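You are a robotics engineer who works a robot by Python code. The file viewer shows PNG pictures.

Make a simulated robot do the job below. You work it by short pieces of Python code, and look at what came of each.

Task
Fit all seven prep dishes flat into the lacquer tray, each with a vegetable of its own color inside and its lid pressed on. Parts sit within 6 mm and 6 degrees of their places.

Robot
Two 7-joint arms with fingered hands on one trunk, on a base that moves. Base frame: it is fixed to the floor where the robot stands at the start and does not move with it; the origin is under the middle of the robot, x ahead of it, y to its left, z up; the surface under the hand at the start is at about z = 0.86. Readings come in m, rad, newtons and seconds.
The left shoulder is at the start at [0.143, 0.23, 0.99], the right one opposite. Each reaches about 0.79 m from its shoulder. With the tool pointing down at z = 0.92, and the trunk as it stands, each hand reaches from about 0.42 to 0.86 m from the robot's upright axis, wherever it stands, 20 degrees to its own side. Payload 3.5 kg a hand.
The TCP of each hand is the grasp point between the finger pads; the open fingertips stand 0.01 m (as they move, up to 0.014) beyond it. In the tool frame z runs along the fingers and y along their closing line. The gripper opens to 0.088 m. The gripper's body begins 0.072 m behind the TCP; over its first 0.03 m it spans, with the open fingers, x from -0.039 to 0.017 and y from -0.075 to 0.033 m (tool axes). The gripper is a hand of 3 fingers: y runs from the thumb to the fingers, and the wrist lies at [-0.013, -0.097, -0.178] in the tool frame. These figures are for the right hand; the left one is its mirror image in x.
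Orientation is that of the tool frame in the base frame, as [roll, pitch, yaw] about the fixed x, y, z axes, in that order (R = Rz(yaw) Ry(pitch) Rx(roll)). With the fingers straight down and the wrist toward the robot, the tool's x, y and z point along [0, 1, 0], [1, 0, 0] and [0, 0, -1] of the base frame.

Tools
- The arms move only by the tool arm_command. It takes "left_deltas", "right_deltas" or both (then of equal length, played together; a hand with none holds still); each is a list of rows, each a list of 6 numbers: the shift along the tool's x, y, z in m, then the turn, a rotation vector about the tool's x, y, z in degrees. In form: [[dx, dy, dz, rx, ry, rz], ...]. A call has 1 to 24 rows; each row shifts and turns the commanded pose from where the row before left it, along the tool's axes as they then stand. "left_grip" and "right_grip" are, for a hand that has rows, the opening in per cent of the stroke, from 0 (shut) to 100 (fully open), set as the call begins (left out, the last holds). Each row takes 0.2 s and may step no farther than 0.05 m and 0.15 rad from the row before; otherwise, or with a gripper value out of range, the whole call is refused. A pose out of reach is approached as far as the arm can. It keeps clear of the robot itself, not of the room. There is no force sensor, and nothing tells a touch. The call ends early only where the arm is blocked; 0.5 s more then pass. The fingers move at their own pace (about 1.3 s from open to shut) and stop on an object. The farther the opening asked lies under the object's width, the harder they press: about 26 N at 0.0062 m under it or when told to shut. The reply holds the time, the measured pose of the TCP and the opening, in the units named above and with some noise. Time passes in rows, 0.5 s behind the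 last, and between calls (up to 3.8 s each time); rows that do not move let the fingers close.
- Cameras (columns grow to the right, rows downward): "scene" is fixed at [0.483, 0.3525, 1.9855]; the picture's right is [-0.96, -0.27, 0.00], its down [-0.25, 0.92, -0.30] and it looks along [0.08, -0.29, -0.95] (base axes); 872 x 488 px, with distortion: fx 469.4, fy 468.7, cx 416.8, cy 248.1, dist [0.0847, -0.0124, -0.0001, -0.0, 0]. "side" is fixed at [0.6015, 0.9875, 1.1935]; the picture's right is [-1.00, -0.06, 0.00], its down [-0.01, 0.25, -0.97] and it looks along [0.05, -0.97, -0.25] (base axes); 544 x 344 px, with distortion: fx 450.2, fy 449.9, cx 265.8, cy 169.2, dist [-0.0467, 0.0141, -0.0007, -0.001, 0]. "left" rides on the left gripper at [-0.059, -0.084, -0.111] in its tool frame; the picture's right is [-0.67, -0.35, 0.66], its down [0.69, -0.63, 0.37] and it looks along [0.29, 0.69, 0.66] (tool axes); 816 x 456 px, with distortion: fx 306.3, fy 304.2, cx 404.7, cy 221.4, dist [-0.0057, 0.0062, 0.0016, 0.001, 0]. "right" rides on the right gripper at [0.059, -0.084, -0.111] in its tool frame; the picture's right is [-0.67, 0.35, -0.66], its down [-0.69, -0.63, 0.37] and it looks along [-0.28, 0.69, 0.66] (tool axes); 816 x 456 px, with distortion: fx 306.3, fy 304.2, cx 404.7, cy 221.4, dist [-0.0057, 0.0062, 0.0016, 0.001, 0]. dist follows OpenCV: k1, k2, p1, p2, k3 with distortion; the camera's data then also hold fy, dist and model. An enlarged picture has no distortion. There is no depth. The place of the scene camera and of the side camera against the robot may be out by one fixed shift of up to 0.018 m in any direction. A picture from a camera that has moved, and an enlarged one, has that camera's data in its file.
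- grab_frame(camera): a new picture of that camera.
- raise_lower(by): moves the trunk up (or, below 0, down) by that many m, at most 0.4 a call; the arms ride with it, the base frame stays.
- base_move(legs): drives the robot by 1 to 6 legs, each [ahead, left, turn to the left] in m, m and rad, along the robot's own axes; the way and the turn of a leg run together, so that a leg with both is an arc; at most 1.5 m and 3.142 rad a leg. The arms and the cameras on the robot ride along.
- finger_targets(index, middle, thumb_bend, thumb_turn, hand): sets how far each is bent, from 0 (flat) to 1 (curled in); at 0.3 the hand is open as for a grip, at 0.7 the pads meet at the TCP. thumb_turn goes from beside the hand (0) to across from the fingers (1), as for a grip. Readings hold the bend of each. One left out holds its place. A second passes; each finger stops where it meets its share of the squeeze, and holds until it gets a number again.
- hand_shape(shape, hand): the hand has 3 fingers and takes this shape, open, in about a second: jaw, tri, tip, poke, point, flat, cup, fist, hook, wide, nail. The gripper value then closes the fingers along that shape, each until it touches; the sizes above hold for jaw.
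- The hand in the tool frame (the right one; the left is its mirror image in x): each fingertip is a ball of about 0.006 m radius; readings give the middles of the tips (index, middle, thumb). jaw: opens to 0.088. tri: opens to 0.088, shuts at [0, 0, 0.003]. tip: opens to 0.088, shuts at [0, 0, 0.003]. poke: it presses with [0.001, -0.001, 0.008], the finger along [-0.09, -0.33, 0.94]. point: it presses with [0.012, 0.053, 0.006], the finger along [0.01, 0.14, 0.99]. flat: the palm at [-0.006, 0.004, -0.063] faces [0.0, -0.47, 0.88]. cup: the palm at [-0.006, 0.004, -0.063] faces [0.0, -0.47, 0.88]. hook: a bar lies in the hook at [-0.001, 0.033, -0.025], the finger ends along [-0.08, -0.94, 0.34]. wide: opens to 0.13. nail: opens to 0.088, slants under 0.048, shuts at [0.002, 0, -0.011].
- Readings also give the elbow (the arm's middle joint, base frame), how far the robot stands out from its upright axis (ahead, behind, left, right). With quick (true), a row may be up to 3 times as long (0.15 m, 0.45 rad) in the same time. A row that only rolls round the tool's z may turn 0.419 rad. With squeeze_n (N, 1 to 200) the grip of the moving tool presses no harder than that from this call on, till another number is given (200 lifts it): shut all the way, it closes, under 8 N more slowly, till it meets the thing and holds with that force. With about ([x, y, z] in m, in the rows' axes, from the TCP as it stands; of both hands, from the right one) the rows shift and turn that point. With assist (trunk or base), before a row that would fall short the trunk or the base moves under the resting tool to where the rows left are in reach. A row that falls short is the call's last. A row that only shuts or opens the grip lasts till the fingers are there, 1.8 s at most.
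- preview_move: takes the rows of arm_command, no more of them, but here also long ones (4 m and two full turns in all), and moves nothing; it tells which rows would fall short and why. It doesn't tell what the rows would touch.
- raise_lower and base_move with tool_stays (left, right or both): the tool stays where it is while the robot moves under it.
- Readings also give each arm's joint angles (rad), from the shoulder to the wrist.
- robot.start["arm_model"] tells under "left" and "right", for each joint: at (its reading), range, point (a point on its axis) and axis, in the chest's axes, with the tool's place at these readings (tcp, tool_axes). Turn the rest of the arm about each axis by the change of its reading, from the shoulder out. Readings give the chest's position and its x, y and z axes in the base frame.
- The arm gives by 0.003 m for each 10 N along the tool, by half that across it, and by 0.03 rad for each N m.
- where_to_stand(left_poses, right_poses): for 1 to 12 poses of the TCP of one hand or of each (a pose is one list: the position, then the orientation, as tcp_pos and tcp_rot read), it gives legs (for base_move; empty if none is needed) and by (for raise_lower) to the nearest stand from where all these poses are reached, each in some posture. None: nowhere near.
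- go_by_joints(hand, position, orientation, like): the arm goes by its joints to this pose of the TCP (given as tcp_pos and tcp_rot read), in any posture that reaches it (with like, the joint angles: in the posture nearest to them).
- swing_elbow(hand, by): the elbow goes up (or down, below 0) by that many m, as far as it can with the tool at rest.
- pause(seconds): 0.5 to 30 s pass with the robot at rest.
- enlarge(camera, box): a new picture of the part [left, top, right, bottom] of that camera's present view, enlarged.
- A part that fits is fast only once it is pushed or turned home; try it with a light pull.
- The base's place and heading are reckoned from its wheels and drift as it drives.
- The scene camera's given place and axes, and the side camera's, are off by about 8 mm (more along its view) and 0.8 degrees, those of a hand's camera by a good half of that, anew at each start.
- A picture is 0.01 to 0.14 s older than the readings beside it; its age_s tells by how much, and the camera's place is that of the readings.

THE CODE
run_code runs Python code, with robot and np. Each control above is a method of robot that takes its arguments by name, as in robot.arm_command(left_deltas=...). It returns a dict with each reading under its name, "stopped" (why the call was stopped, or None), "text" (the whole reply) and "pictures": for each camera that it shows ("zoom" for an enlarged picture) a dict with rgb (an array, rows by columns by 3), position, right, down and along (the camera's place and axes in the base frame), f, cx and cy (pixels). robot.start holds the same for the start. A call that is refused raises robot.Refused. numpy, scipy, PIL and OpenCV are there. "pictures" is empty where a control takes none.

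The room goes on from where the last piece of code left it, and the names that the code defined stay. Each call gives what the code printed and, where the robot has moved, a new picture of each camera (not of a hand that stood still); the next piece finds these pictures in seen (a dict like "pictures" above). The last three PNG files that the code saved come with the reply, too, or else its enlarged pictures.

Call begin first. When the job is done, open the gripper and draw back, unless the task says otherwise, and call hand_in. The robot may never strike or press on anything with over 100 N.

Request:
begin()

```text
The code runs in /workdir/runs/start0.
time_s: 0.0
left_tcp_pos: [0.5408, 0.1411, 1.1061]
left_tcp_rot: [3.142, 0.0, 1.57]
left_gripper_width: 0.0878
left_shape: jaw
left_bend: [0.3, 0.3, 0.3, 0.97]
left_fingertips: [[-0.0053, 0.05, 0.0024], [0.0091, 0.0497, 0.0033], [0.0002, -0.0497, 0.0013]]
left_joint angles: [2.361, 1.169, -1.052, 1.721, 2.375, -2.26, 1.894]
left_elbow: [0.3524, 0.3893, 1.1407]
right_tcp_pos: [0.4751, -0.3316, 1.0903]
right_tcp_rot: [-3.141, 0.0, 1.572]
right_gripper_width: 0.0872
right_shape: jaw
right_bend: [0.3, 0.3, 0.3, 0.97]
right_fingertips: [[0.0046, 0.0493, 0.0014], [-0.0085, 0.0496, 0.0029], [0.0005, -0.0496, 0.001]]
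right_joint angles: [1.815, 1.73, -0.487, 1.911, 2.538, -2.274, 1.546]
right_elbow: [0.2333, -0.5058, 1.0789]
trunk travel left (down, up): [-0.075, 0.38]
robot x, y, heading: [-0.0011, -0.0022, -0.003]
stands out: [0.606, 0.244, 0.456, 0.573]
chest position: [0.0856, -0.0013, 0.9786]
chest axes: [[0.9281, 0.0003, -0.3722], [0.0, 1.0, 0.0007], [0.3722, -0.0006, 0.9281]]
at 0 s; pictures: scene, right, left, side
```

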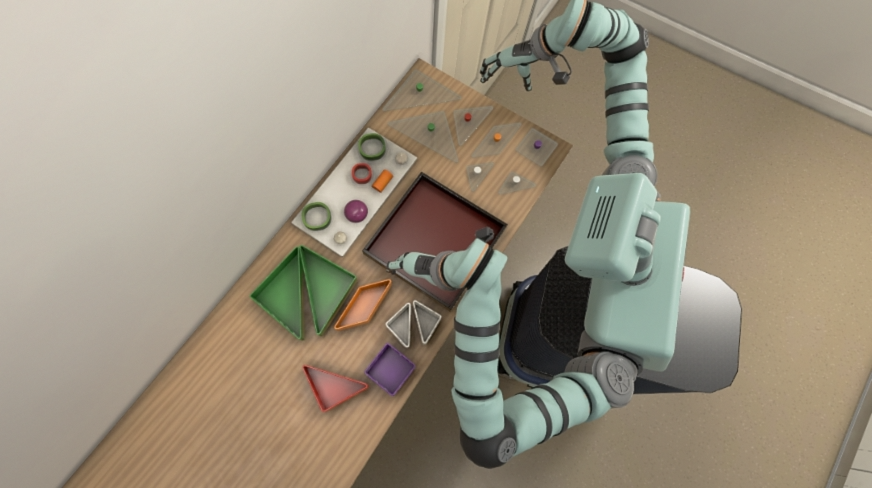

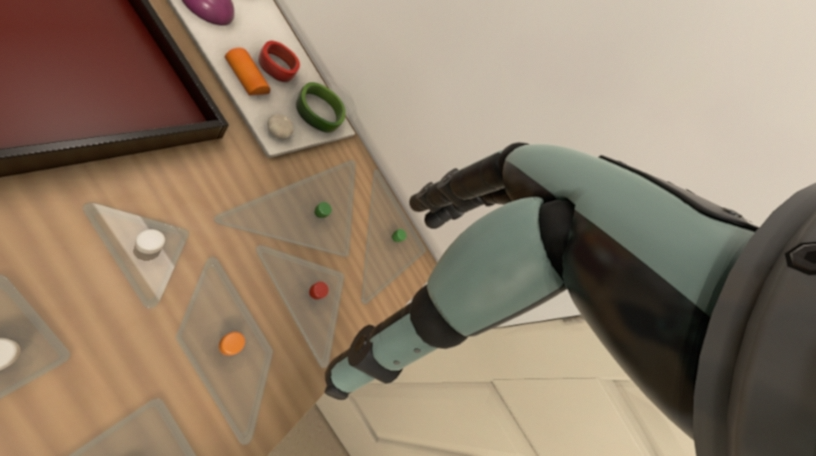

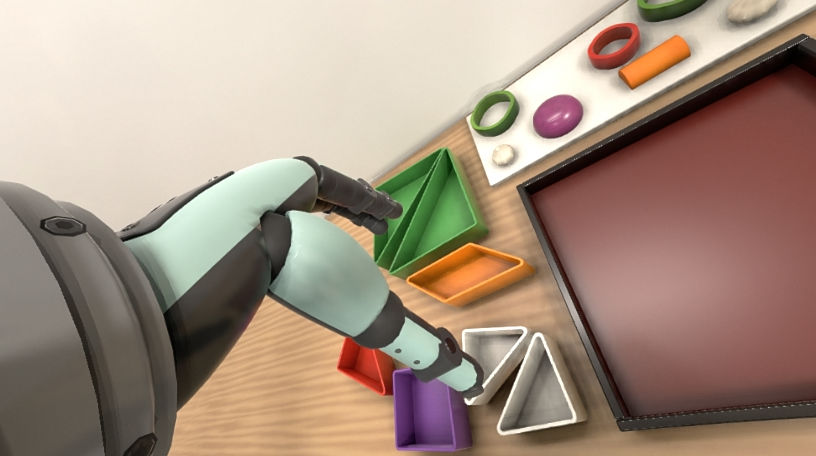

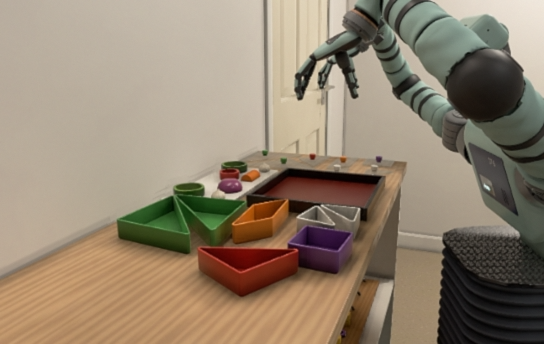

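```python
import numpy as np, cv2, json
from PIL import Image
print(robot.start.keys())
for k,v in robot.start['pictures'].items():
    print(k, {a:(b if a!='rgb' else b.shape) for a,b in v.items()})
print(robot.start['arm_model'])
z1=robot.enlarge(camera='scene',box=[235,225,465,425])
z2=robot.enlarge(camera='scene',box=[280,110,520,310])
z3=robot.enlarge(camera='scene',box=[360,45,590,215])
for z in (z1,z2,z3):
    v=z['pictures']['zoom']; print({a:(b if a!='rgb' else b.shape) for a,b in v.items()})
print(z1['text'])
```

```text
dict_keys(['stopped', 'text', 'time_s', 'left_tcp_pos', 'left_tcp_rot', 'left_gripper_width', 'left_shape', 'left_bend', 'left_fingertips', 'left_joint angles', 'left_elbow', 'right_tcp_pos', 'right_tcp_rot', 'right_gripper_width', 'right_shape', 'right_bend', 'right_fingertips', 'right_joint angles', 'right_elbow', 'trunk travel left (down, up)', 'robot x, y, heading', 'stands out', 'chest position', 'chest axes', 'pictures', 'arm_model'])
scene {'position': array([0.483 , 0.3525, 1.9855]), 'right': array([-0.9639, -0.2661,  0.    ]), 'down': array([-0.2539,  0.9196, -0.2998]), 'along': array([ 0.0798, -0.289 , -0.954 ]), 'f': 469.4, 'cx': 416.8, 'cy': 248.1, 'fy': 468.7, 'dist': array([ 0.0847, -0.0124, -0.0001, -0.    ,  0.    ]), 'model': 'radial', 'age_s': 0.107, 'rgb': (488, 872, 3)}
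right {'position': array([ 0.391 , -0.2739,  1.2012]), 'right': array([ 0.3494, -0.6713,  0.6536]), 'down': array([-0.6311, -0.6842, -0.3654]), 'along': array([ 0.6926, -0.2847, -0.6627]), 'f': 306.3, 'cx': 404.7, 'cy': 221.4, 'fy': 304.2, 'dist': array([-0.0057,  0.0062,  0.0016,  0.001 ,  0.    ]), 'model': 'radial', 'age_s': 0.089, 'rgb': (456, 816, 3)}
left {'position': array([0.4589, 0.0812, 1.2172]), 'right': array([-0.3494, -0.6694, -0.6556]), 'down': array([-0.6308,  0.6855, -0.3636]), 'along': array([ 0.6928,  0.2865, -0.6617]), 'f': 306.3, 'cx': 404.7, 'cy': 221.4, 'fy': 304.2, 'dist': array([-0.0057,  0.0062,  0.0016,  0.001 ,  0.    ]), 'model': 'radial', 'age_s': 0.102, 'rgb': (456, 816, 3)}
side {'position': array([0.6015, 0.9875, 1.1935]), 'right': array([-0.9984, -0.0565,  0.    ]), 'down': array([-0.014 ,  0.2472, -0.9689]), 'along': array([ 0.0548, -0.9673, -0.2476]), 'f': 450.2, 'cx': 265.8, 'cy': 169.2, 'fy': 449.9, 'dist': array([-0.0467,  0.0141, -0.0007, -0.001 ,  0.    ]), 'model': 'radial', 'age_s': 0.123, 'rgb': (344, 544, 3)}
{'left': {'at': [2.36161, 1.16867, -1.05261, 1.72124, 2.37557, -2.26072, 1.89438], 'range': [[-1.15192, 2.96706], [-0.40143, 2.56563], [-2.56563, 2.56563], [0.03491, 2.51327], [-2.86234, 2.86234], [-2.86234, 2.86234], [-3.00197, 3.00197]], 'point': [[0.0353, 0.1737, -0.0001], [0.0492, 0.231, 0.0324], [0.09, 0.2847, 0.0926], [0.1883, 0.3874, 0.2508], [0.2056, 0.3225, 0.3193], [0.2138, 0.1557, 0.4188], [0.261, 0.1557, 0.3905]], 'axis': [[0.0011, -0.9555, -0.2949], [-0.714, -0.2072, 0.6688], [-0.4514, -0.594, -0.6659], [0.8854, -0.205, -0.4172], [-0.0425, 0.8581, -0.5117], [-0.8517, 0.2745, -0.4465], [-0.8573, 0.0, 0.5149]], 'slides': [False, False, False, False, False, False, False], 'tcp': [0.3703, 0.143, 0.2902], 'tool_axes':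 [[-0.0005, 1.0, -0.0009], [0.9271, 0.0008, 0.3748], [0.3747, -0.0006, -0.9271]]}, 'right': {'at': [1.81462, 1.72927, -0.48747, 1.91131, 2.53753, -2.27469, 1.54584], 'range': [[-1.15192, 2.96706], [-0.40143, 2.56563], [-2.56563, 2.56563], [0.03491, 2.51327], [-2.86234, 2.86234], [-2.86234, 2.86234], [-3.00197, 3.00197]], 'point': [[0.0352, -0.1723, 0.0001], [0.0544, -0.2324, 0.0238], [0.0666, -0.3169, 0.0533], [0.1018, -0.504, 0.1483], [0.1237, -0.4674, 0.2342], [0.1576, -0.3425, 0.3793], [0.2047, -0.3425, 0.351]], 'axis': [[-0.0016, -0.9552, 0.2961], [0.2456, -0.2874, -0.9258], [0.1351, -0.9356, 0.3263], [-0.9631, -0.0466, 0.265], [0.1742, 0.6424, 0.7463], [0.8744, -0.0217, 0.4848], [0.8574, -0.0006, -0.5147]], 'slides': [False, False, False, False, False, False, False], 'tcp': [0.3141, -0.3299, 0.2507], 'tool_axes': [[0.0004, 1.0, -0.0005], [0.927, -0.0002, 0.375], [0.375, -0.0006, -0.927]]}}
{'position': array([0.483 , 0.3525, 1.9855]), 'right': array([-0.9639, -0.2661,  0.    ]), 'down': array([-0.2539,  0.9196, -0.2998]), 'along': array([ 0.0798, -0.289 , -0.954 ]), 'f': 1154.6, 'cx': 597.5, 'cy': 56.7, 'age_s': 0.107, 'rgb': (487, 872, 3)}
{'position': array([0.483 , 0.3525, 1.9855]), 'right': array([-0.9639, -0.2661,  0.    ]), 'down': array([-0.2539,  0.9196, -0.2998]), 'along': array([ 0.0798, -0.289 , -0.954 ]), 'f': 1148.0, 'cx': 476.4, 'cy': 335.8, 'age_s': 0.107, 'rgb': (487, 872, 3)}
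{'position': array([0.483 , 0.3525, 1.9855]), 'right': array([-0.9639, -0.2661,  0.    ]), 'down': array([-0.2539,  0.9196, -0.2998]), 'along': array([ 0.0798, -0.289 , -0.954 ]), 'f': 1366.0, 'cx': 269.2, 'cy': 582.5, 'age_s': 0.107, 'rgb': (487, 872, 3)}
2.46 times; it has an f, cx and cy of its own
at 0 s; pictures: 002_zoom.png, 003_zoom.png, 004_zoom.png
```

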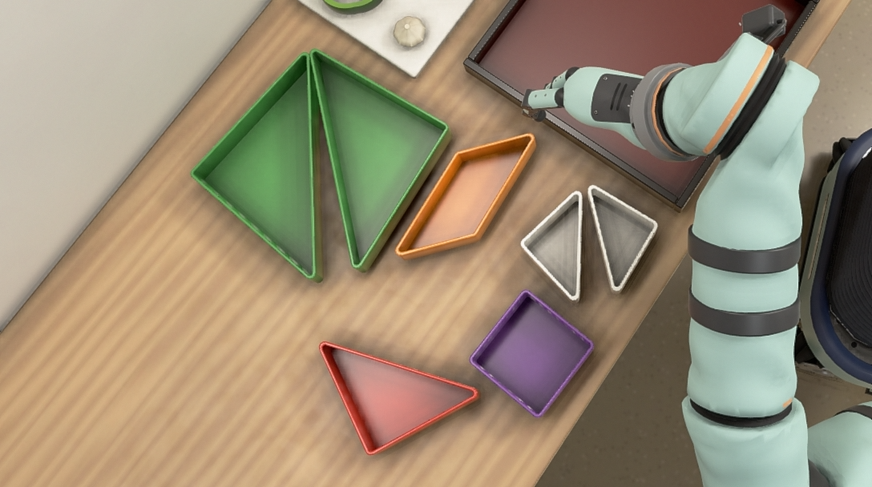

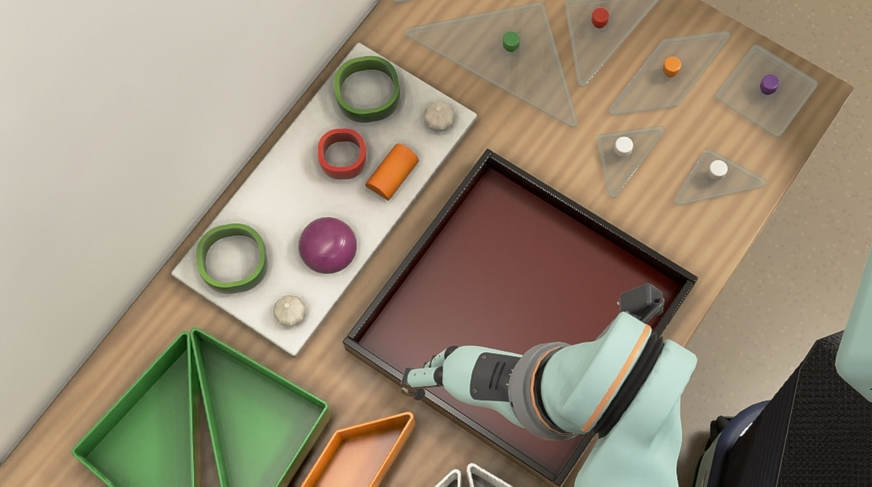

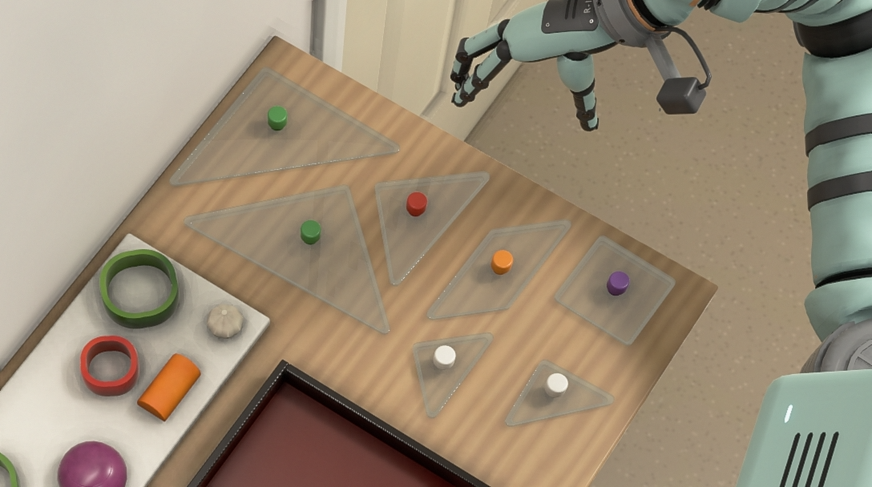

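```python
from scipy.spatial.transform import Rotation as Rot
import copy
def camR(c): 
    R=np.array([c['right'],c['down'],c['along']],float)
    u,s,vt=np.linalg.svd(R); return u@vt
def proj(c,P):
    P=np.asarray(P,float); sh=P.shape[:-1]
    Q=(P.reshape(-1,3)-c['position'])@camR(c).T
    x=Q[:,0]/Q[:,2]; y=Q[:,1]/Q[:,2]
    d=c.get('dist',None)
    if d is not None:
        k1,k2,p1,p2,k3=d; r2=x*x+y*y; rad=1+k1*r2+k2*r2**2+k3*r2**3
        x,y=x*rad+2*p1*x*y+p2*(r2+2*x*x), y*rad+p1*(r2+2*y*y)+2*p2*x*y
    u=c['f']*x+c['cx']; v=c.get('fy',c['f'])*y+c['cy']
    bad=Q[:,2]<=0.01; u[bad]=-1e4; v[bad]=-1e4
    return np.stack([u,v],-1).reshape(sh+(2,))
def ray(c,uv):
    uv=np.asarray(uv,float).reshape(-1,2)
    K=np.array([[c['f'],0,c['cx']],[0,c.get('fy',c['f']),c['cy']],[0,0,1]])
    d=c.get('dist',None)
    xy=cv2.undistortPoints(uv.reshape(-1,1,2),K,np.array(d if d is not None else [0,0,0,0,0],float)).reshape(-1,2)
    D=np.c_[xy,np.ones(len(xy))]@camR(c)
    return D/np.linalg.norm(D,axis=1)[:,None]
def back(c,uv,z):
    D=ray(c,uv); t=(z-c['position'][2])/D[:,2]
    return c['position']+D*t[:,None]
def tri(obs):
    A=np.zeros((3,3));b=np.zeros(3)
    for c,uv in obs:
        d=ray(c,uv)[0]; M=np.eye(3)-np.outer(d,d); A+=M; b+=M@c['position']
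    P=np.linalg.solve(A,b)
    return P,[np.round(proj(c,P)-uv,1) for c,uv in obs]
def ortho(c,z,x0,x1,y0,y1,res=0.001,grid=0.05):
    # image up = +x, image left = +y
    xs=np.arange(x1,x0,-res); ys=np.arange(y1,y0,-res)
    X,Y=np.meshgrid(xs,ys,indexing='ij')
    uv=proj(c,np.stack([X,Y,np.full_like(X,z)],-1)).astype(np.float32)
    im=cv2.remap(np.ascontiguousarray(c['rgb']),uv[...,0],uv[...,1],cv2.INTER_CUBIC)
    if grid:
        ov=im.copy()
        for x in np.arange(np.ceil(x0/grid)*grid,x1,grid):
            r=int(round((x1-x)/res)); cv2.line(ov,(0,r),(im.shape[1],r),(255,255,0),1); cv2.putText(im,'%.2f'%x,(2,r-2),0,0.4,(0,0,255),1); cv2.putText(ov,'%.2f'%x,(2,r-2),0,0.4,(0,0,255),1)
        for y in np.arange(np.ceil(y0/grid)*grid,y1,grid):
            r=int(round((y1-y)/res)); cv2.line(ov,(r,0),(r,im.shape[0]),(255,255,0),1); cv2.putText(im,'%.2f'%y,(r+2,12),0,0.4,(0,0,255),1); cv2.putText(ov,'%.2f'%y,(r+2,12),0,0.4,(0,0,255),1)
        im=cv2.addWeighted(im,0.75,ov,0.25,0)
    return im
def save(im,name): Image.fromarray(im).save(name)
S0=robot.start['pictures']
save(ortho(S0['scene'],0.86,0.25,0.95,-0.5,0.7,res=0.001),'o1.png')
save(ortho(S0['left'],0.86,0.25,0.95,-0.5,0.7,res=0.001),'o2.png')
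save(ortho(S0['right'],0.86,0.25,0.95,-0.5,0.7,res=0.001),'o3.png')
```

```text
at 0 s; pictures: o1.png, o2.png, o3.png
```

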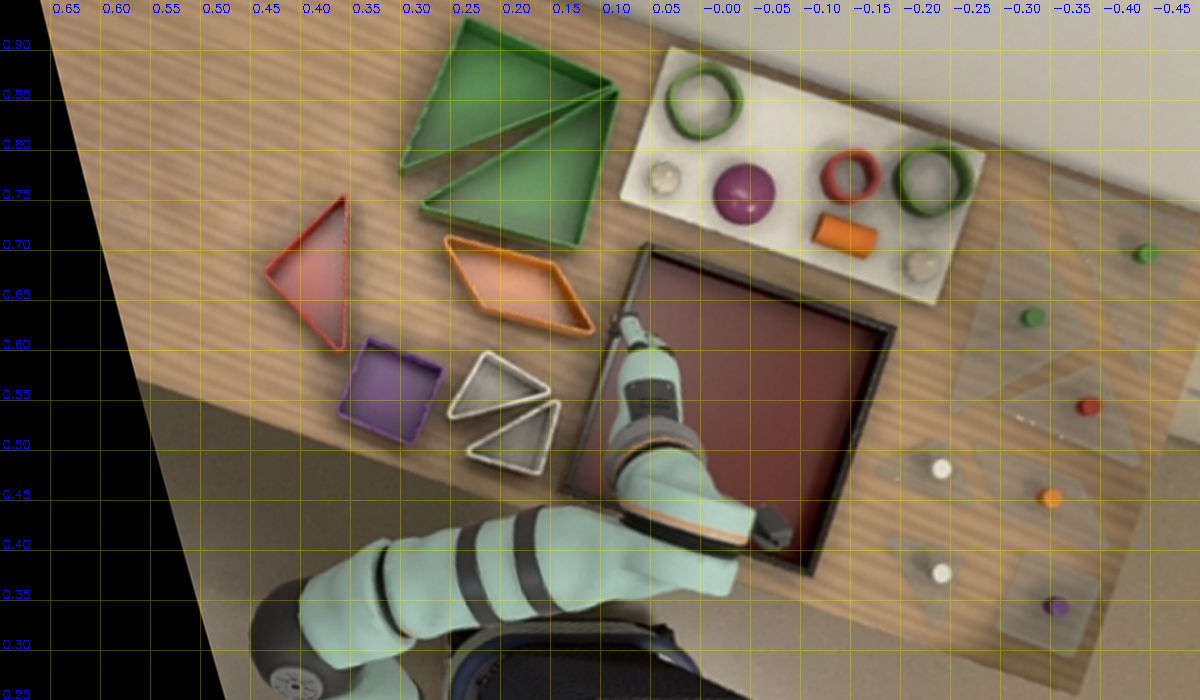

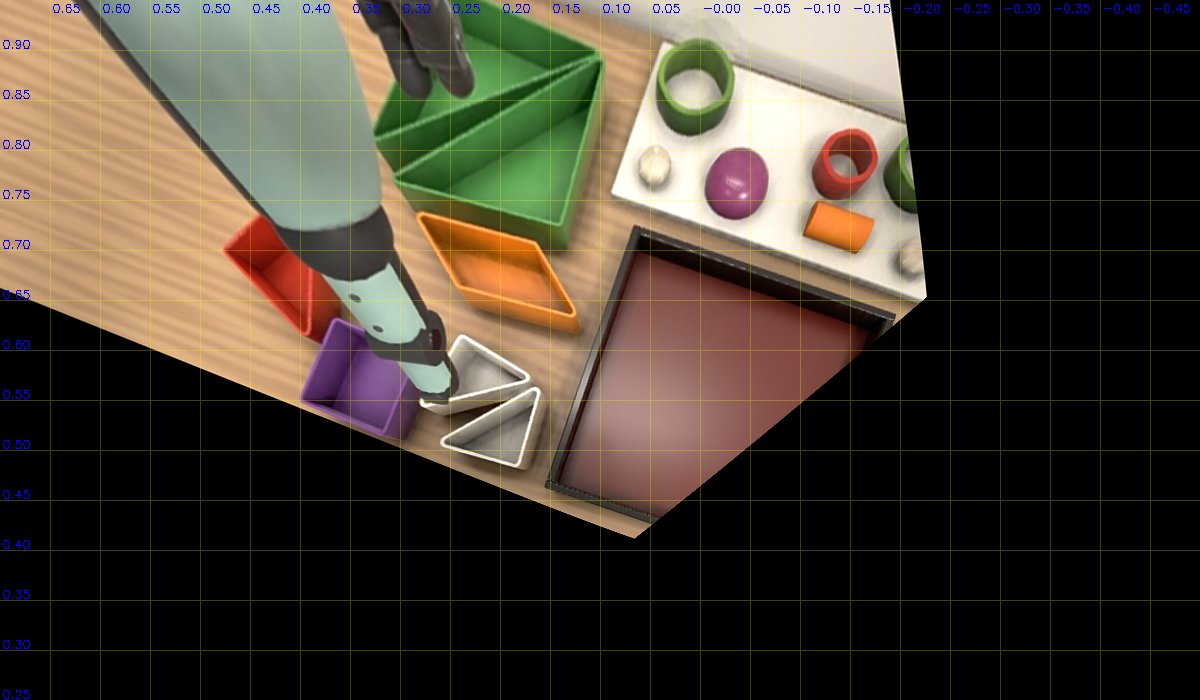

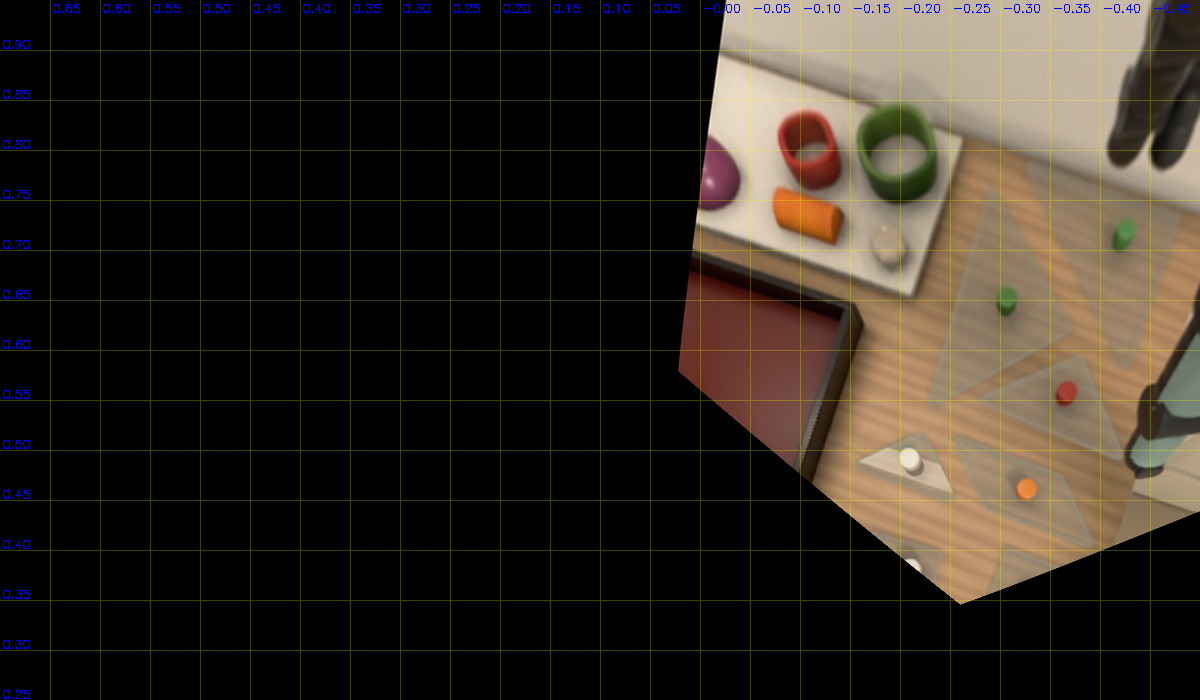

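```python
import time, os
print(os.cpu_count())
for i in range(5):
    t=time.time(); r=robot.pause(seconds=0.5)
    print(round(time.time()-t,2), r['time_s'], r['left_tcp_pos'], r['left_tcp_rot'], r['right_tcp_pos'], r['right_tcp_rot'], r['robot x, y, heading'])
t=time.time()
z1=robot.enlarge(camera='side',box=[180,185,380,305]); print(time.time()-t)
z2=robot.enlarge(camera='side',box=[250,135,410,225])
z3=robot.enlarge(camera='right',box=[70,180,290,330])
print(z3.keys())
```

```text
2
0.32 0.5 [0.5409, 0.1411, 1.1059] [-3.14, -0.001, 1.572] [0.4751, -0.3317, 1.0905] [-3.139, -0.001, 1.572] [-0.0011, -0.0022, -0.003]
0.29 1.0 [0.5409, 0.1411, 1.1061] [-3.14, -0.001, 1.57] [0.4751, -0.3317, 1.0905] [-3.141, -0.001, 1.572] [-0.0011, -0.0022, -0.003]
0.3 1.5 [0.5409, 0.1411, 1.1061] [-3.14, -0.001, 1.57] [0.4751, -0.3317, 1.0905] [-3.141, -0.001, 1.572] [-0.0011, -0.0022, -0.003]
0.25 2.0 [0.5409, 0.1411, 1.1061] [-3.14, -0.001, 1.57] [0.4751, -0.3317, 1.0905] [-3.141, -0.001, 1.572] [-0.0011, -0.0022, -0.003]
0.26 2.5 [0.5409, 0.1411, 1.1061] [-3.14, -0.001, 1.57] [0.4751, -0.3317, 1.0905] [-3.141, -0.001, 1.572] [-0.0011, -0.0022, -0.003]
0.5426647663116455
dict_keys(['stopped', 'text', '2.99 times; it has an f, cx and cy of its own', 'pictures'])
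at 3 s; pictures: scene, side, 010_zoom.png, 011_zoom.png, 012_zoom.png
```

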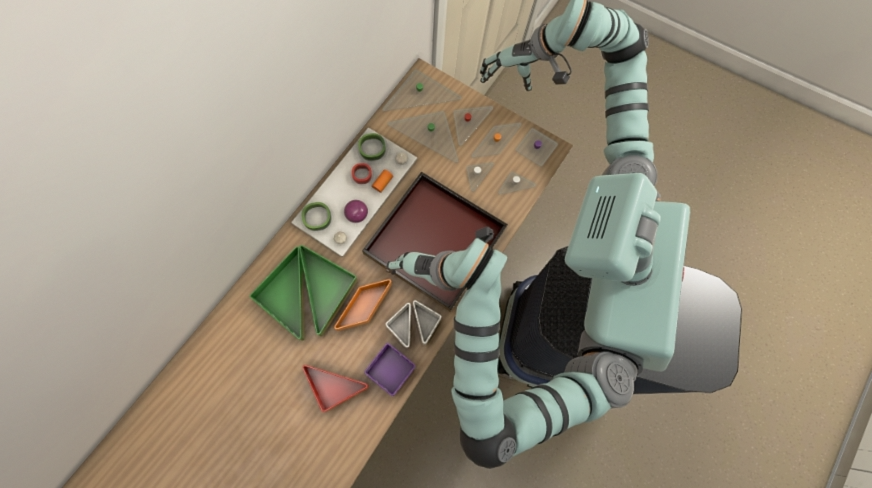

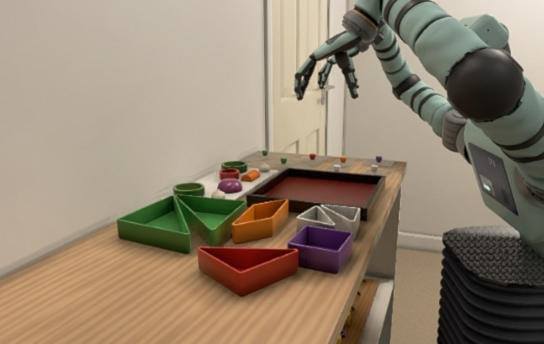

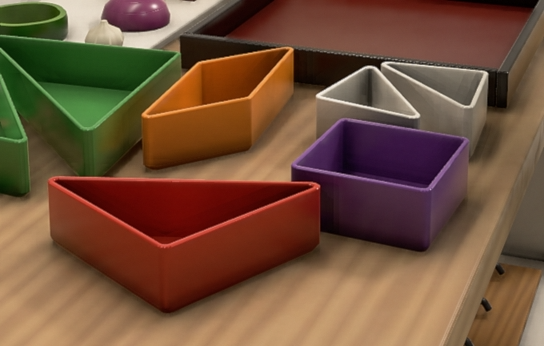

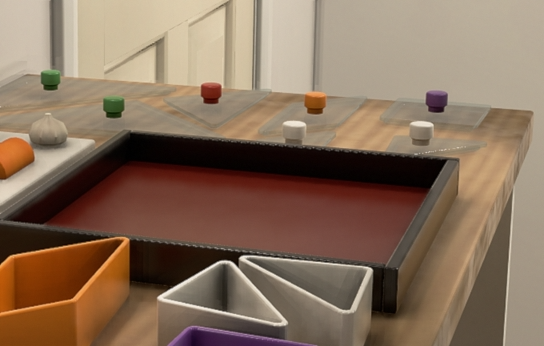

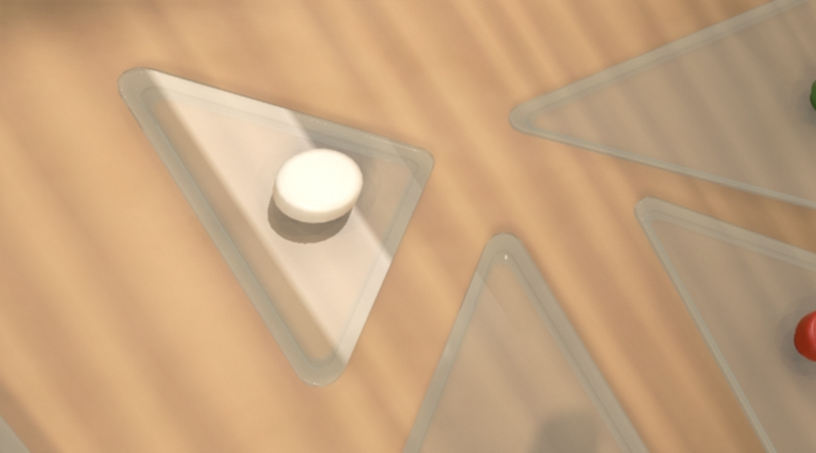

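```python
from scipy.spatial.transform import Slerp
from scipy.optimize import least_squares
ST={'r':r}
def Rrpy(rpy): return Rot.from_euler('xyz',rpy).as_matrix()
def Ryaw(deg,tilt=0,roll=0):
    a=np.radians(deg)
    R=np.array([[-np.sin(a),np.cos(a),0],[np.cos(a),np.sin(a),0],[0,0,-1]]).T
    # tilt>0: fingers point forward (along tool y)
    return R@Rot.from_euler('x',-tilt,degrees=True).as_matrix()@Rot.from_euler('y',roll,degrees=True).as_matrix()
def pose(h,r=None):
    r=r or ST['r']; return np.array(r[h+'_tcp_pos'],float),Rrpy(r[h+'_tcp_rot'])
def yaw_of(R): return np.degrees(np.arctan2(R[1,1],R[0,1]))
def rows_between(p0,R0,p1,R1,step=0.04,ang=0.12,nmin=1):
    rv=Rot.from_matrix(R0.T@R1).as_rotvec()
    n=int(max(nmin,np.ceil(np.linalg.norm(p1-p0)/step),np.ceil(np.linalg.norm(rv)/ang)))
    rows=[];R=R0.copy();dR=Rot.from_rotvec(rv/n).as_matrix()
    for i in range(n):
        rows.append([float(x) for x in np.r_[R.T@((p1-p0)/n),np.degrees(rv/n)]]); R=R@dR
    return rows
AM=robot.start['arm_model']
def fk(h,q,full=False):
    m=AM[h]; R=np.eye(3); t=np.zeros(3); pts=[]
    for i in range(7):
        a=np.array(m['axis'][i]); a/=np.linalg.norm(a); p=np.array(m['point'][i])
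        pts.append(R@p+t)
        Ri=Rot.from_rotvec(a*(q[i]-m['at'][i])).as_matrix()
        t=t+R@(p-Ri@p); R=R@Ri
    P=R@np.array(m['tcp'])+t; Rt=R@np.array(m['tool_axes']).T
    return (P,Rt,np.array(pts)) if full else (P,Rt)
def chest(r=None):
    r=r or ST['r']; return np.array(r['chest position']),np.array(r['chest axes']).T
cp,cR=chest()
for h in ('left','right'):
    P,Rt=fk(h,r[h+'_joint angles']); print(cp+cR@P, np.round(cR@Rt,3))
def prev(h,p,R):
    p0,R0=pose(h)
    return robot.preview_move(**{h+'_deltas':rows_between(p0,R0,np.array(p,float),R,step=0.1,ang=0.3)})
t=time.time()
print(prev('left',[0.82,0.2,0.90],Ryaw(0))['text'],time.time()-t)
print(prev('left',[0.55,0.0,0.90],Ryaw(-90))['text'])
print(prev('left',[0.55,0.0,0.90],Ryaw(60))['text'])
print(prev('left',[0.35,0.55,1.1],Ryaw(30)))
```

```text
[0.53770692 0.1419332  1.10965795] [[-0.002  1.    -0.   ]
 [ 1.     0.002  0.001]
 [ 0.001 -0.    -1.   ]]
[ 0.47058581 -0.33116024  1.09452609] [[-0.001  1.     0.002]
 [ 1.     0.001  0.001]
 [ 0.001  0.002 -1.   ]]
every row is in reach
left fingertips at the last pose, as now bent (base frame): [[0.869, 0.196, 0.9], [0.87, 0.21, 0.899], [0.77, 0.201, 0.901]] 0.10971379280090332
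every row is in reach
left fingertips at the last pose, as now bent (base frame): [[0.546, -0.048, 0.9], [0.56, -0.049, 0.899], [0.55, 0.051, 0.901]]
every row is in reach
left fingertips at the last pose, as now bent (base frame): [[0.579, 0.041, 0.9], [0.568, 0.049, 0.899], [0.526, -0.042, 0.901]]
{'stopped': None, 'text': 'every row is in reach\nleft fingertips at the last pose, as now bent (base frame): [[0.394, 0.571, 1.099], [0.388, 0.584, 1.098], [0.306, 0.526, 1.1]]', 'every row is in reach': '', 'left fingertips at the last pose, as now bent (base frame)': [[0.394, 0.571, 1.099], [0.388, 0.584, 1.098], [0.306, 0.526, 1.1]], 'pictures': {}}
at 3 s; pictures: scene, side
```

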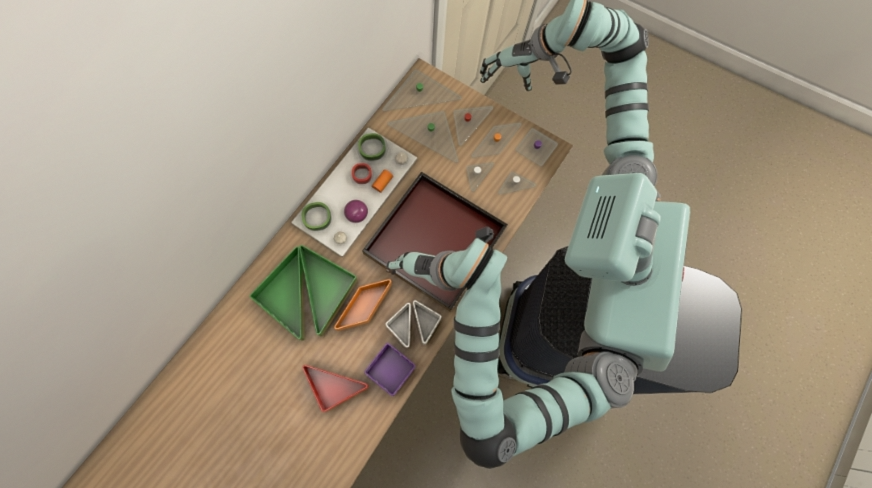

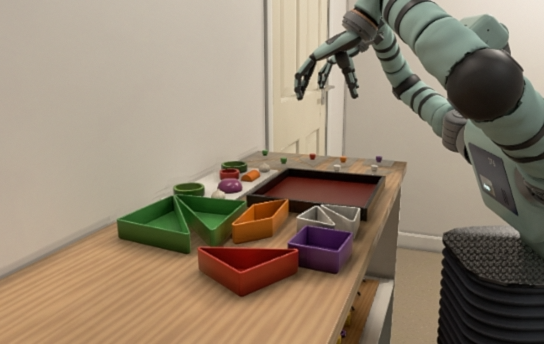

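```python
def ok(h,p,R):
    try: return prev(h,p,R)['text'].startswith('every row is in reach')
    except robot.Refused as e: return False
def yawmap(h,p,ys=range(-165,166,15),tilt=0):
    return [y for y in ys if ok(h,p,Ryaw(y,tilt))]
pts={'trayC':[0.54,-0.02,0.9],'trayNL':[0.48,0.1,0.9],'trayFR':[0.6,-0.14,0.9],'trayFL':[0.67,0.04,0.9],'trayNR':[0.42,-0.08,0.9],'greenfar':[0.82,0.2,0.9],'greennear':[0.73,0.2,0.9],'red':[0.67,0.38,0.9],'purple':[0.55,0.32,0.9],'white':[0.53,0.2,0.9],'ringL':[0.85,0.0,0.885],'ringR':[0.77,-0.21,0.885]}
for k,p in pts.items(): print('left',k,yawmap('left',p))
pts={'trayC':[0.54,-0.02,0.92],'trayNL':[0.48,0.1,0.92],'trayFL':[0.65,0.02,0.92],'ringL':[0.85,0.0,0.885],'ringR':[0.77,-0.21,0.885],'lidG':[0.7,-0.42,0.88],'lidP':[0.35,-0.34,0.88],'lidW':[0.38,-0.22,0.88]}
for k,p in pts.items(): print('right',k,yawmap('right',p))
```

```text
left trayC [-135, -120, -105, -90, -75, -60, -45, -30, -15, 0, 15, 30, 45, 60]
left trayNL [-120, -105, -90, -75, -60, -45, -30, -15, 0, 15, 30, 45, 60]
left trayFR [-105, -90, -75, -60, -45, -30, -15, 0, 15]
left trayFL [-105, -90, -75, -60, -45, -30, -15, 0, 15, 30, 45, 60, 75]
left trayNR [-150, -135, -120, -105, -90, -75, -60, -45, -30, -15, 0, 15, 30]
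left greenfar [0, 15]
left greennear [-75, -60, -45, -30, -15, 0, 15, 30, 45, 60, 75]
left red [-75, -60, -45, -30, -15, 0, 15, 30, 45, 60, 75, 90, 105, 120]
left purple [-90, -75, -60, -45, -30, -15, 0, 15, 30, 45, 60, 75, 90]
left white [-105, -90, -75, -60, -45, -30, -15, 0, 15, 30, 45, 60, 75, 90]
left ringL []
left ringR []
right trayC [-75, -60, -45, -30, -15, 0, 15, 30, 45, 60, 75, 90, 105, 120, 135]
right trayNL [-45, -30, -15, 0, 15, 30, 45, 60, 75, 90, 105, 120, 135, 150]
right trayFL [-45, -30, -15, 0, 15, 30, 45, 60, 75, 90, 105]
right ringL []
right ringR [-60, -45, -30, -15, 0, 15, 30, 45]
right lidG [-105, -90, -75, -60, -45, -30, -15, 0, 15, 30, 45, 60]
right lidP [30, 45, 60, 75, 90]
right lidW [60, 75, 90, 105]
at 3 s; pictures: scene, side
```

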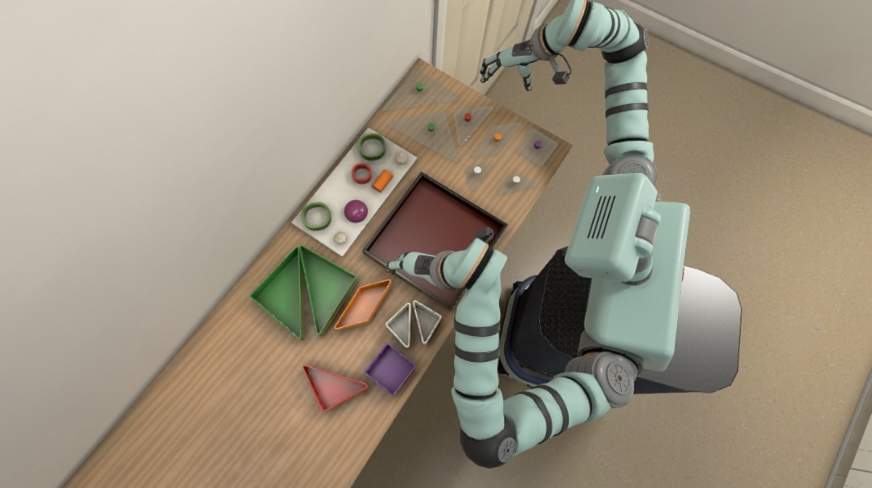

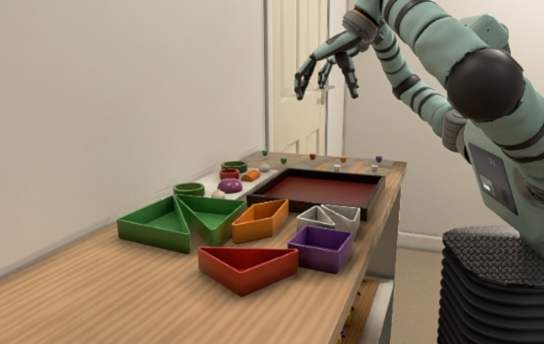

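```python
def brief(r,h):
    p,R=pose(h,r)
    return f"t={r['time_s']} {h} p={np.round(p,4).tolist()} yaw={yaw_of(R):.2f} zt={np.round(R[:,2],3).tolist()} w={r[h+'_gripper_width']} stop={r['stopped']}"
def cmd(h,rows,grip=None,**kw):
    a={h+'_deltas':rows}
    if grip is not None: a[h+'_grip']=float(grip)
    r=robot.arm_command(**a,**kw); ST['r']=r; return r
def go(h,p,R=None,grip=None,step=0.04,ang=0.12,check=True,v=True,**kw):
    p0,R0=pose(h); p=np.array(p,float)
    if R is None: R=R0
    if np.isscalar(R): R=Ryaw(R)
    if check:
        t=robot.preview_move(**{h+'_deltas':rows_between(p0,R0,p,R,step=0.06,ang=0.18)})['text']
        if not t.startswith('every row is in reach'): raise RuntimeError('unreachable: '+t)
    rows=rows_between(p0,R0,p,R,step,ang)
    for i in range(0,len(rows),24):
        r=cmd(h,rows[i:i+24],grip if i==0 else None,**kw)
        if r['stopped']: print(r['text']); raise RuntimeError('stopped: '+str(r['stopped']))
    if v:
        p1,R1=pose(h); print(brief(r,h),'err',np.round((p1-p)*1000,1).tolist(),np.round(np.degrees(Rot.from_matrix(R1@R.T).as_rotvec()),2).tolist())
    return r
def snap(cam):
    c=robot.grab_frame(camera=cam)['pictures'][cam]; c['cam']=cam; return c
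def zoom(cam,box):
    c=robot.enlarge(camera=cam,box=[int(round(b)) for b in box])['pictures']['zoom']; c['cam']=cam; return c
def rest(s=0.5):
    r=robot.pause(seconds=s); ST['r']=r; return r
for k in S0: S0[k]['cam']=k
CAL=[S0['left'],S0['right']]
r=go('left',[0.55,0.25,1.08],0); print(r['text'])
rest(); CAL.append(snap('left'))
for p,y in [([0.55,0.36,1.03],-30),([0.62,0.25,1.03],-75)]:
    go('left',p,y); rest(); print(brief(ST['r'],'left')); CAL.append(snap('left'))
for i,c in enumerate(CAL[2:]): save(c['rgb'],f'c{i}.png')
```

```text
t=4.1 left p=[0.5507, 0.253, 1.0829] yaw=-0.05 zt=[-0.002, 0.0, -1.0] w=0.0878 stop=None err [0.7, 3.0, 2.9] [0.0, 0.09, -0.05]
time_s: 4.1
left_tcp_pos: [0.5507, 0.253, 1.0829]
left_tcp_rot: [-3.14, 0.0, 1.57]
left_gripper_width: 0.0878
left_shape: jaw
left_bend: [0.3, 0.3, 0.3, 0.97]
left_fingertips: [[-0.0053, 0.05, 0.0024], [0.0091, 0.0497, 0.0033], [0.0002, -0.0497, 0.0013]]
left_joint angles: [2.145, 1.45, -0.923, 1.789, 2.311, -2.152, 1.593]
left_elbow: [0.3106, 0.4589, 1.1022]
right_tcp_pos: [0.4751, -0.3311, 1.0908]
right_tcp_rot: [-3.141, -0.001, 1.572]
right_gripper_width: 0.0873
right_shape: jaw
right_bend: [0.3, 0.3, 0.3, 0.97]
right_fingertips: [[0.0046, 0.0493, 0.0014], [-0.0085, 0.0496, 0.0029], [0.0005, -0.0496, 0.001]]
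right_joint angles: [1.817, 1.728, -0.489, 1.909, 2.539, -2.276, 1.546]
right_elbow: [0.2357, -0.5051, 1.0772]
left joints allow a turn about the tool's z of: [1.222, -1.396]
trunk travel left (down, up): [-0.075, 0.38]
robot x, y, heading: [-0.0011, -0.0022, -0.003]
stands out: [0.615, 0.244, 0.528, 0.572]
chest position: [0.0854, -0.0008, 0.9786]
chest axes: [[0.9282, 0.0002, -0.3721], [-0.0001, 1.0, 0.0002], [0.3721, -0.0002, 0.9282]]
t=6.2 left p=[0.5488, 0.3605, 1.0287] yaw=-29.78 zt=[0.003, -0.0, -1.0] w=0.0878 stop=None err [-1.2, 0.5, -1.3] [-0.02, -0.16, 0.22]
t=6.7 left p=[0.5474, 0.3599, 1.0267] yaw=-29.84 zt=[0.002, 0.001, -1.0] w=0.0878 stop=None
t=8.7 left p=[0.6211, 0.2483, 1.0319] yaw=-75.16 zt=[-0.004, -0.003, -1.0] w=0.0878 stop=None err [1.1, -1.7, 1.9] [-0.16, 0.25, -0.16]
t=9.2 left p=[0.6214, 0.2482, 1.0317] yaw=-75.16 zt=[-0.005, -0.001, -1.0] w=0.0878 stop=None
at 9 s; pictures: scene, left, side, c0.png, c1.png, c2.png
```

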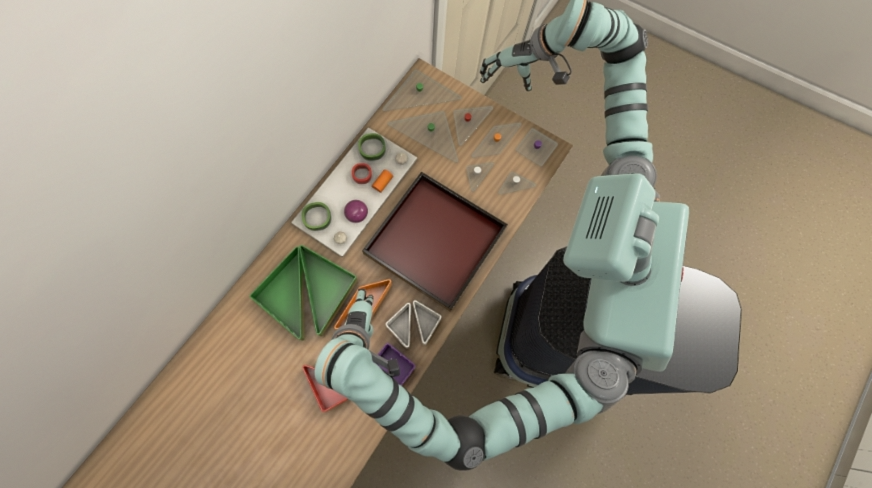

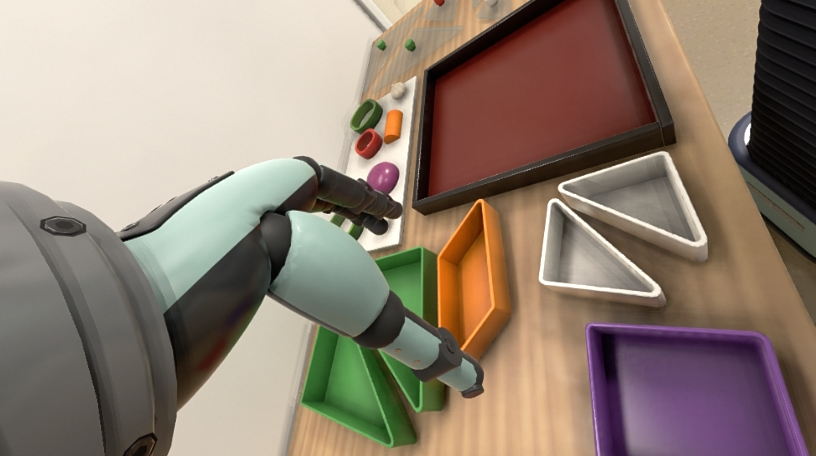

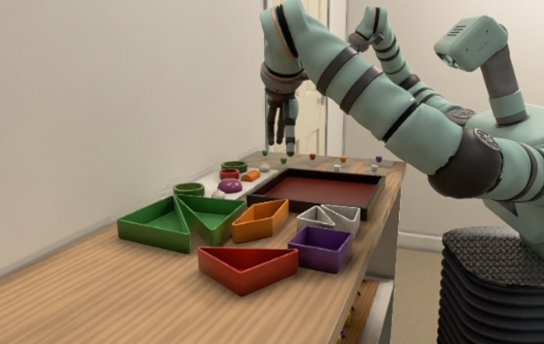

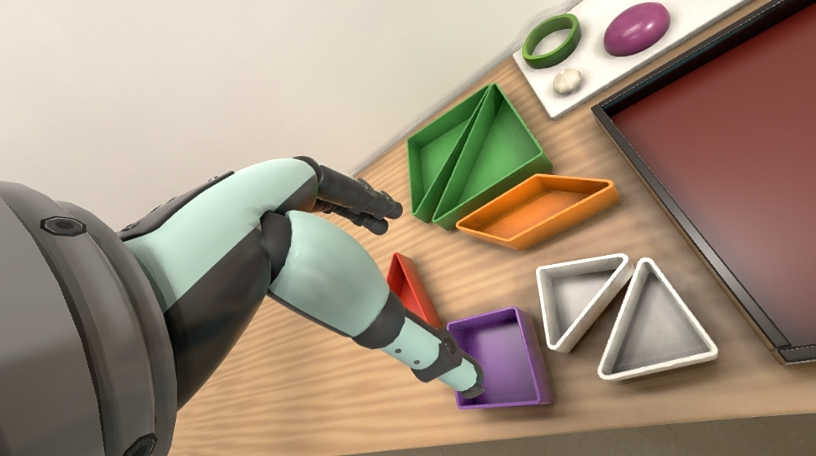

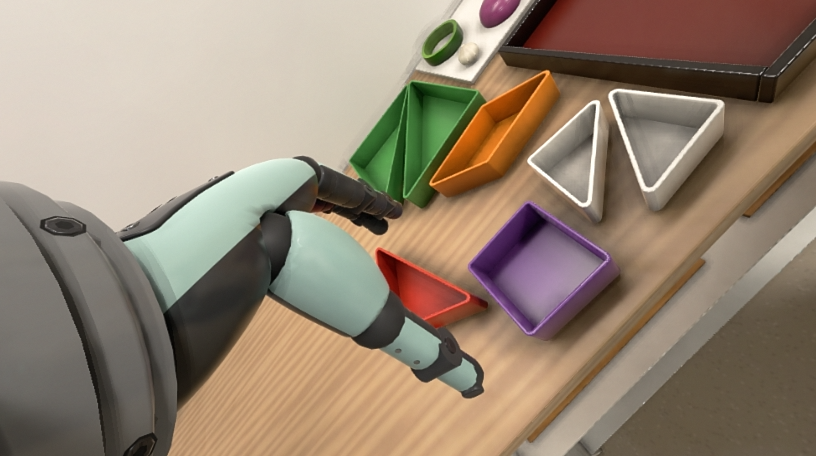

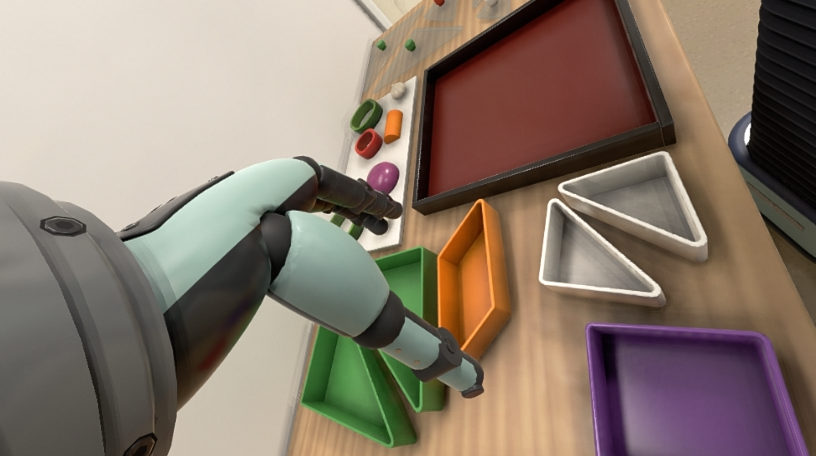

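```python
def settle_log(h,n=3):
    for i in range(n):
        rest(); print('   ',brief(ST['r'],h))
views=[([0.66,0.16,1.02],Ryaw(-40)),([0.60,0.02,1.04],Ryaw(-10)),([0.58,0.12,1.03],Ryaw(40)),([0.64,0.30,1.02],Ryaw(60)),([0.64,0.40,1.03],Ryaw(10)),
       ([0.62,0.33,1.06],Ryaw(-20,-20,0)),([0.62,0.30,1.0],Ryaw(-10,22,0)),([0.60,0.26,1.04],Ryaw(-10,0,22)),([0.60,0.30,1.04],Ryaw(-10,0,-22))]
n0=len(CAL)
for p,R in views:
    try:
        go('left',p,R); settle_log('left',2); CAL.append(snap('left'))
    except RuntimeError as e: print(e)
def sheet(ims,cols=3,scale=0.6):
    ims=[cv2.resize(i,None,fx=scale,fy=scale,interpolation=cv2.INTER_AREA) if scale!=1 else i for i in ims]
    H=max(i.shape[0] for i in ims);W=max(i.shape[1] for i in ims)
    rows=int(np.ceil(len(ims)/cols)); out=np.zeros((rows*H,cols*W,3),np.uint8)
    for k,i in enumerate(ims): out[k//cols*H:k//cols*H+i.shape[0],k%cols*W:k%cols*W+i.shape[1]]=i
    return out
save(sheet([c['rgb'] for c in CAL[n0:]]),'s.png')
```

```text
t=10.9 left p=[0.6616, 0.1602, 1.0217] yaw=-39.69 zt=[0.006, -0.004, -1.0] w=0.0878 stop=None err [1.6, 0.2, 1.7] [-0.23, -0.37, 0.31]
    t=11.4 left p=[0.6618, 0.1597, 1.0219] yaw=-39.75 zt=[0.008, -0.004, -1.0] w=0.0878 stop=None
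    t=11.9 left p=[0.6618, 0.1599, 1.0219] yaw=-39.75 zt=[0.008, -0.004, -1.0] w=0.0878 stop=None
t=13.4 left p=[0.5994, 0.0202, 1.0382] yaw=-10.01 zt=[-0.005, 0.005, -1.0] w=0.0878 stop=None err [-0.6, 0.2, -1.8] [0.28, 0.28, -0.01]
    t=13.9 left p=[0.5993, 0.02, 1.0385] yaw=-10.13 zt=[-0.005, 0.005, -1.0] w=0.0878 stop=None
    t=14.4 left p=[0.5993, 0.02, 1.0385] yaw=-10.13 zt=[-0.005, 0.005, -1.0] w=0.0878 stop=None
t=16.4 left p=[0.5785, 0.1181, 1.0308] yaw=40.12 zt=[0.001, -0.005, -1.0] w=0.0878 stop=None err [-1.5, -1.9, 0.8] [-0.27, -0.03, 0.12]
    t=16.9 left p=[0.5787, 0.1179, 1.0307] yaw=39.95 zt=[-0.002, -0.004, -1.0] w=0.0878 stop=None
    t=17.4 left p=[0.5787, 0.1178, 1.0306] yaw=39.95 zt=[-0.002, -0.004, -1.0] w=0.0878 stop=None
t=18.9 left p=[0.6396, 0.3054, 1.0233] yaw=60.00 zt=[0.002, -0.0, -1.0] w=0.0878 stop=None err [-0.4, 5.4, 3.3] [-0.03, -0.12, 0.0]
    t=19.4 left p=[0.6396, 0.3051, 1.0233] yaw=60.00 zt=[0.003, 0.0, -1.0] w=0.0878 stop=None
    t=19.9 left p=[0.6396, 0.305, 1.0234] yaw=60.00 zt=[0.003, 0.0, -1.0] w=0.0878 stop=None
t=21.9 left p=[0.6405, 0.3983, 1.0251] yaw=10.04 zt=[-0.001, 0.005, -1.0] w=0.0878 stop=None err [0.5, -1.7, -4.9] [0.28, 0.08, 0.04]
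    t=22.4 left p=[0.6404, 0.3982, 1.0251] yaw=10.15 zt=[-0.003, 0.006, -1.0] w=0.0878 stop=None
    t=22.9 left p=[0.6404, 0.3981, 1.0252] yaw=10.15 zt=[-0.003, 0.006, -1.0] w=0.0878 stop=None
t=24.5 left p=[0.6192, 0.3302, 1.0611] yaw=-19.95 zt=[-0.321, 0.112, -0.941] w=0.0878 stop=None err [-0.8, 0.2, 1.1] [-0.26, -0.06, 0.13]
    t=25.0 left p=[0.6195, 0.3302, 1.0606] yaw=-19.93 zt=[-0.318, 0.115, -0.941] w=0.0878 stop=None
    t=25.5 left p=[0.6196, 0.3306, 1.061] yaw=-19.93 zt=[-0.318, 0.115, -0.941] w=0.0878 stop=None
t=27.3 left p=[0.6195, 0.2978, 1.0007] yaw=-9.95 zt=[0.366, -0.073, -0.928] w=0.0878 stop=None err [-0.5, -2.2, 0.7] [-0.44, 0.16, -0.13]
    t=27.8 left p=[0.6194, 0.298, 1.0007] yaw=-9.98 zt=[0.366, -0.069, -0.928] w=0.0878 stop=None
    t=28.3 left p=[0.6194, 0.2979, 1.0006] yaw=-9.98 zt=[0.366, -0.069, -0.928] w=0.0878 stop=None
t=29.7 left p=[0.6006, 0.2619, 1.04] yaw=-10.04 zt=[0.069, 0.371, -0.926] w=0.0878 stop=None err [0.6, 1.9, 0.0] [0.14, -0.22, -0.04]
    t=30.2 left p=[0.6008, 0.2622, 1.0397] yaw=-10.04 zt=[0.069, 0.371, -0.926] w=0.0878 stop=None
    t=30.7 left p=[0.6008, 0.2624, 1.0397] yaw=-10.04 zt=[0.069, 0.371, -0.926] w=0.0878 stop=None
t=32.6 left p=[0.6008, 0.2994, 1.0406] yaw=-9.91 zt=[-0.069, -0.368, -0.927] w=0.0878 stop=None err [0.8, -0.6, 0.6] [0.05, 0.29, 0.09]
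    t=33.1 left p=[0.6001, 0.2993, 1.0415] yaw=-9.91 zt=[-0.069, -0.368, -0.927] w=0.0878 stop=None
    t=33.6 left p=[0.6001, 0.2992, 1.0415] yaw=-9.91 zt=[-0.069, -0.368, -0.927] w=0.0878 stop=None
at 34 s; pictures: scene, left, side, s.png
```

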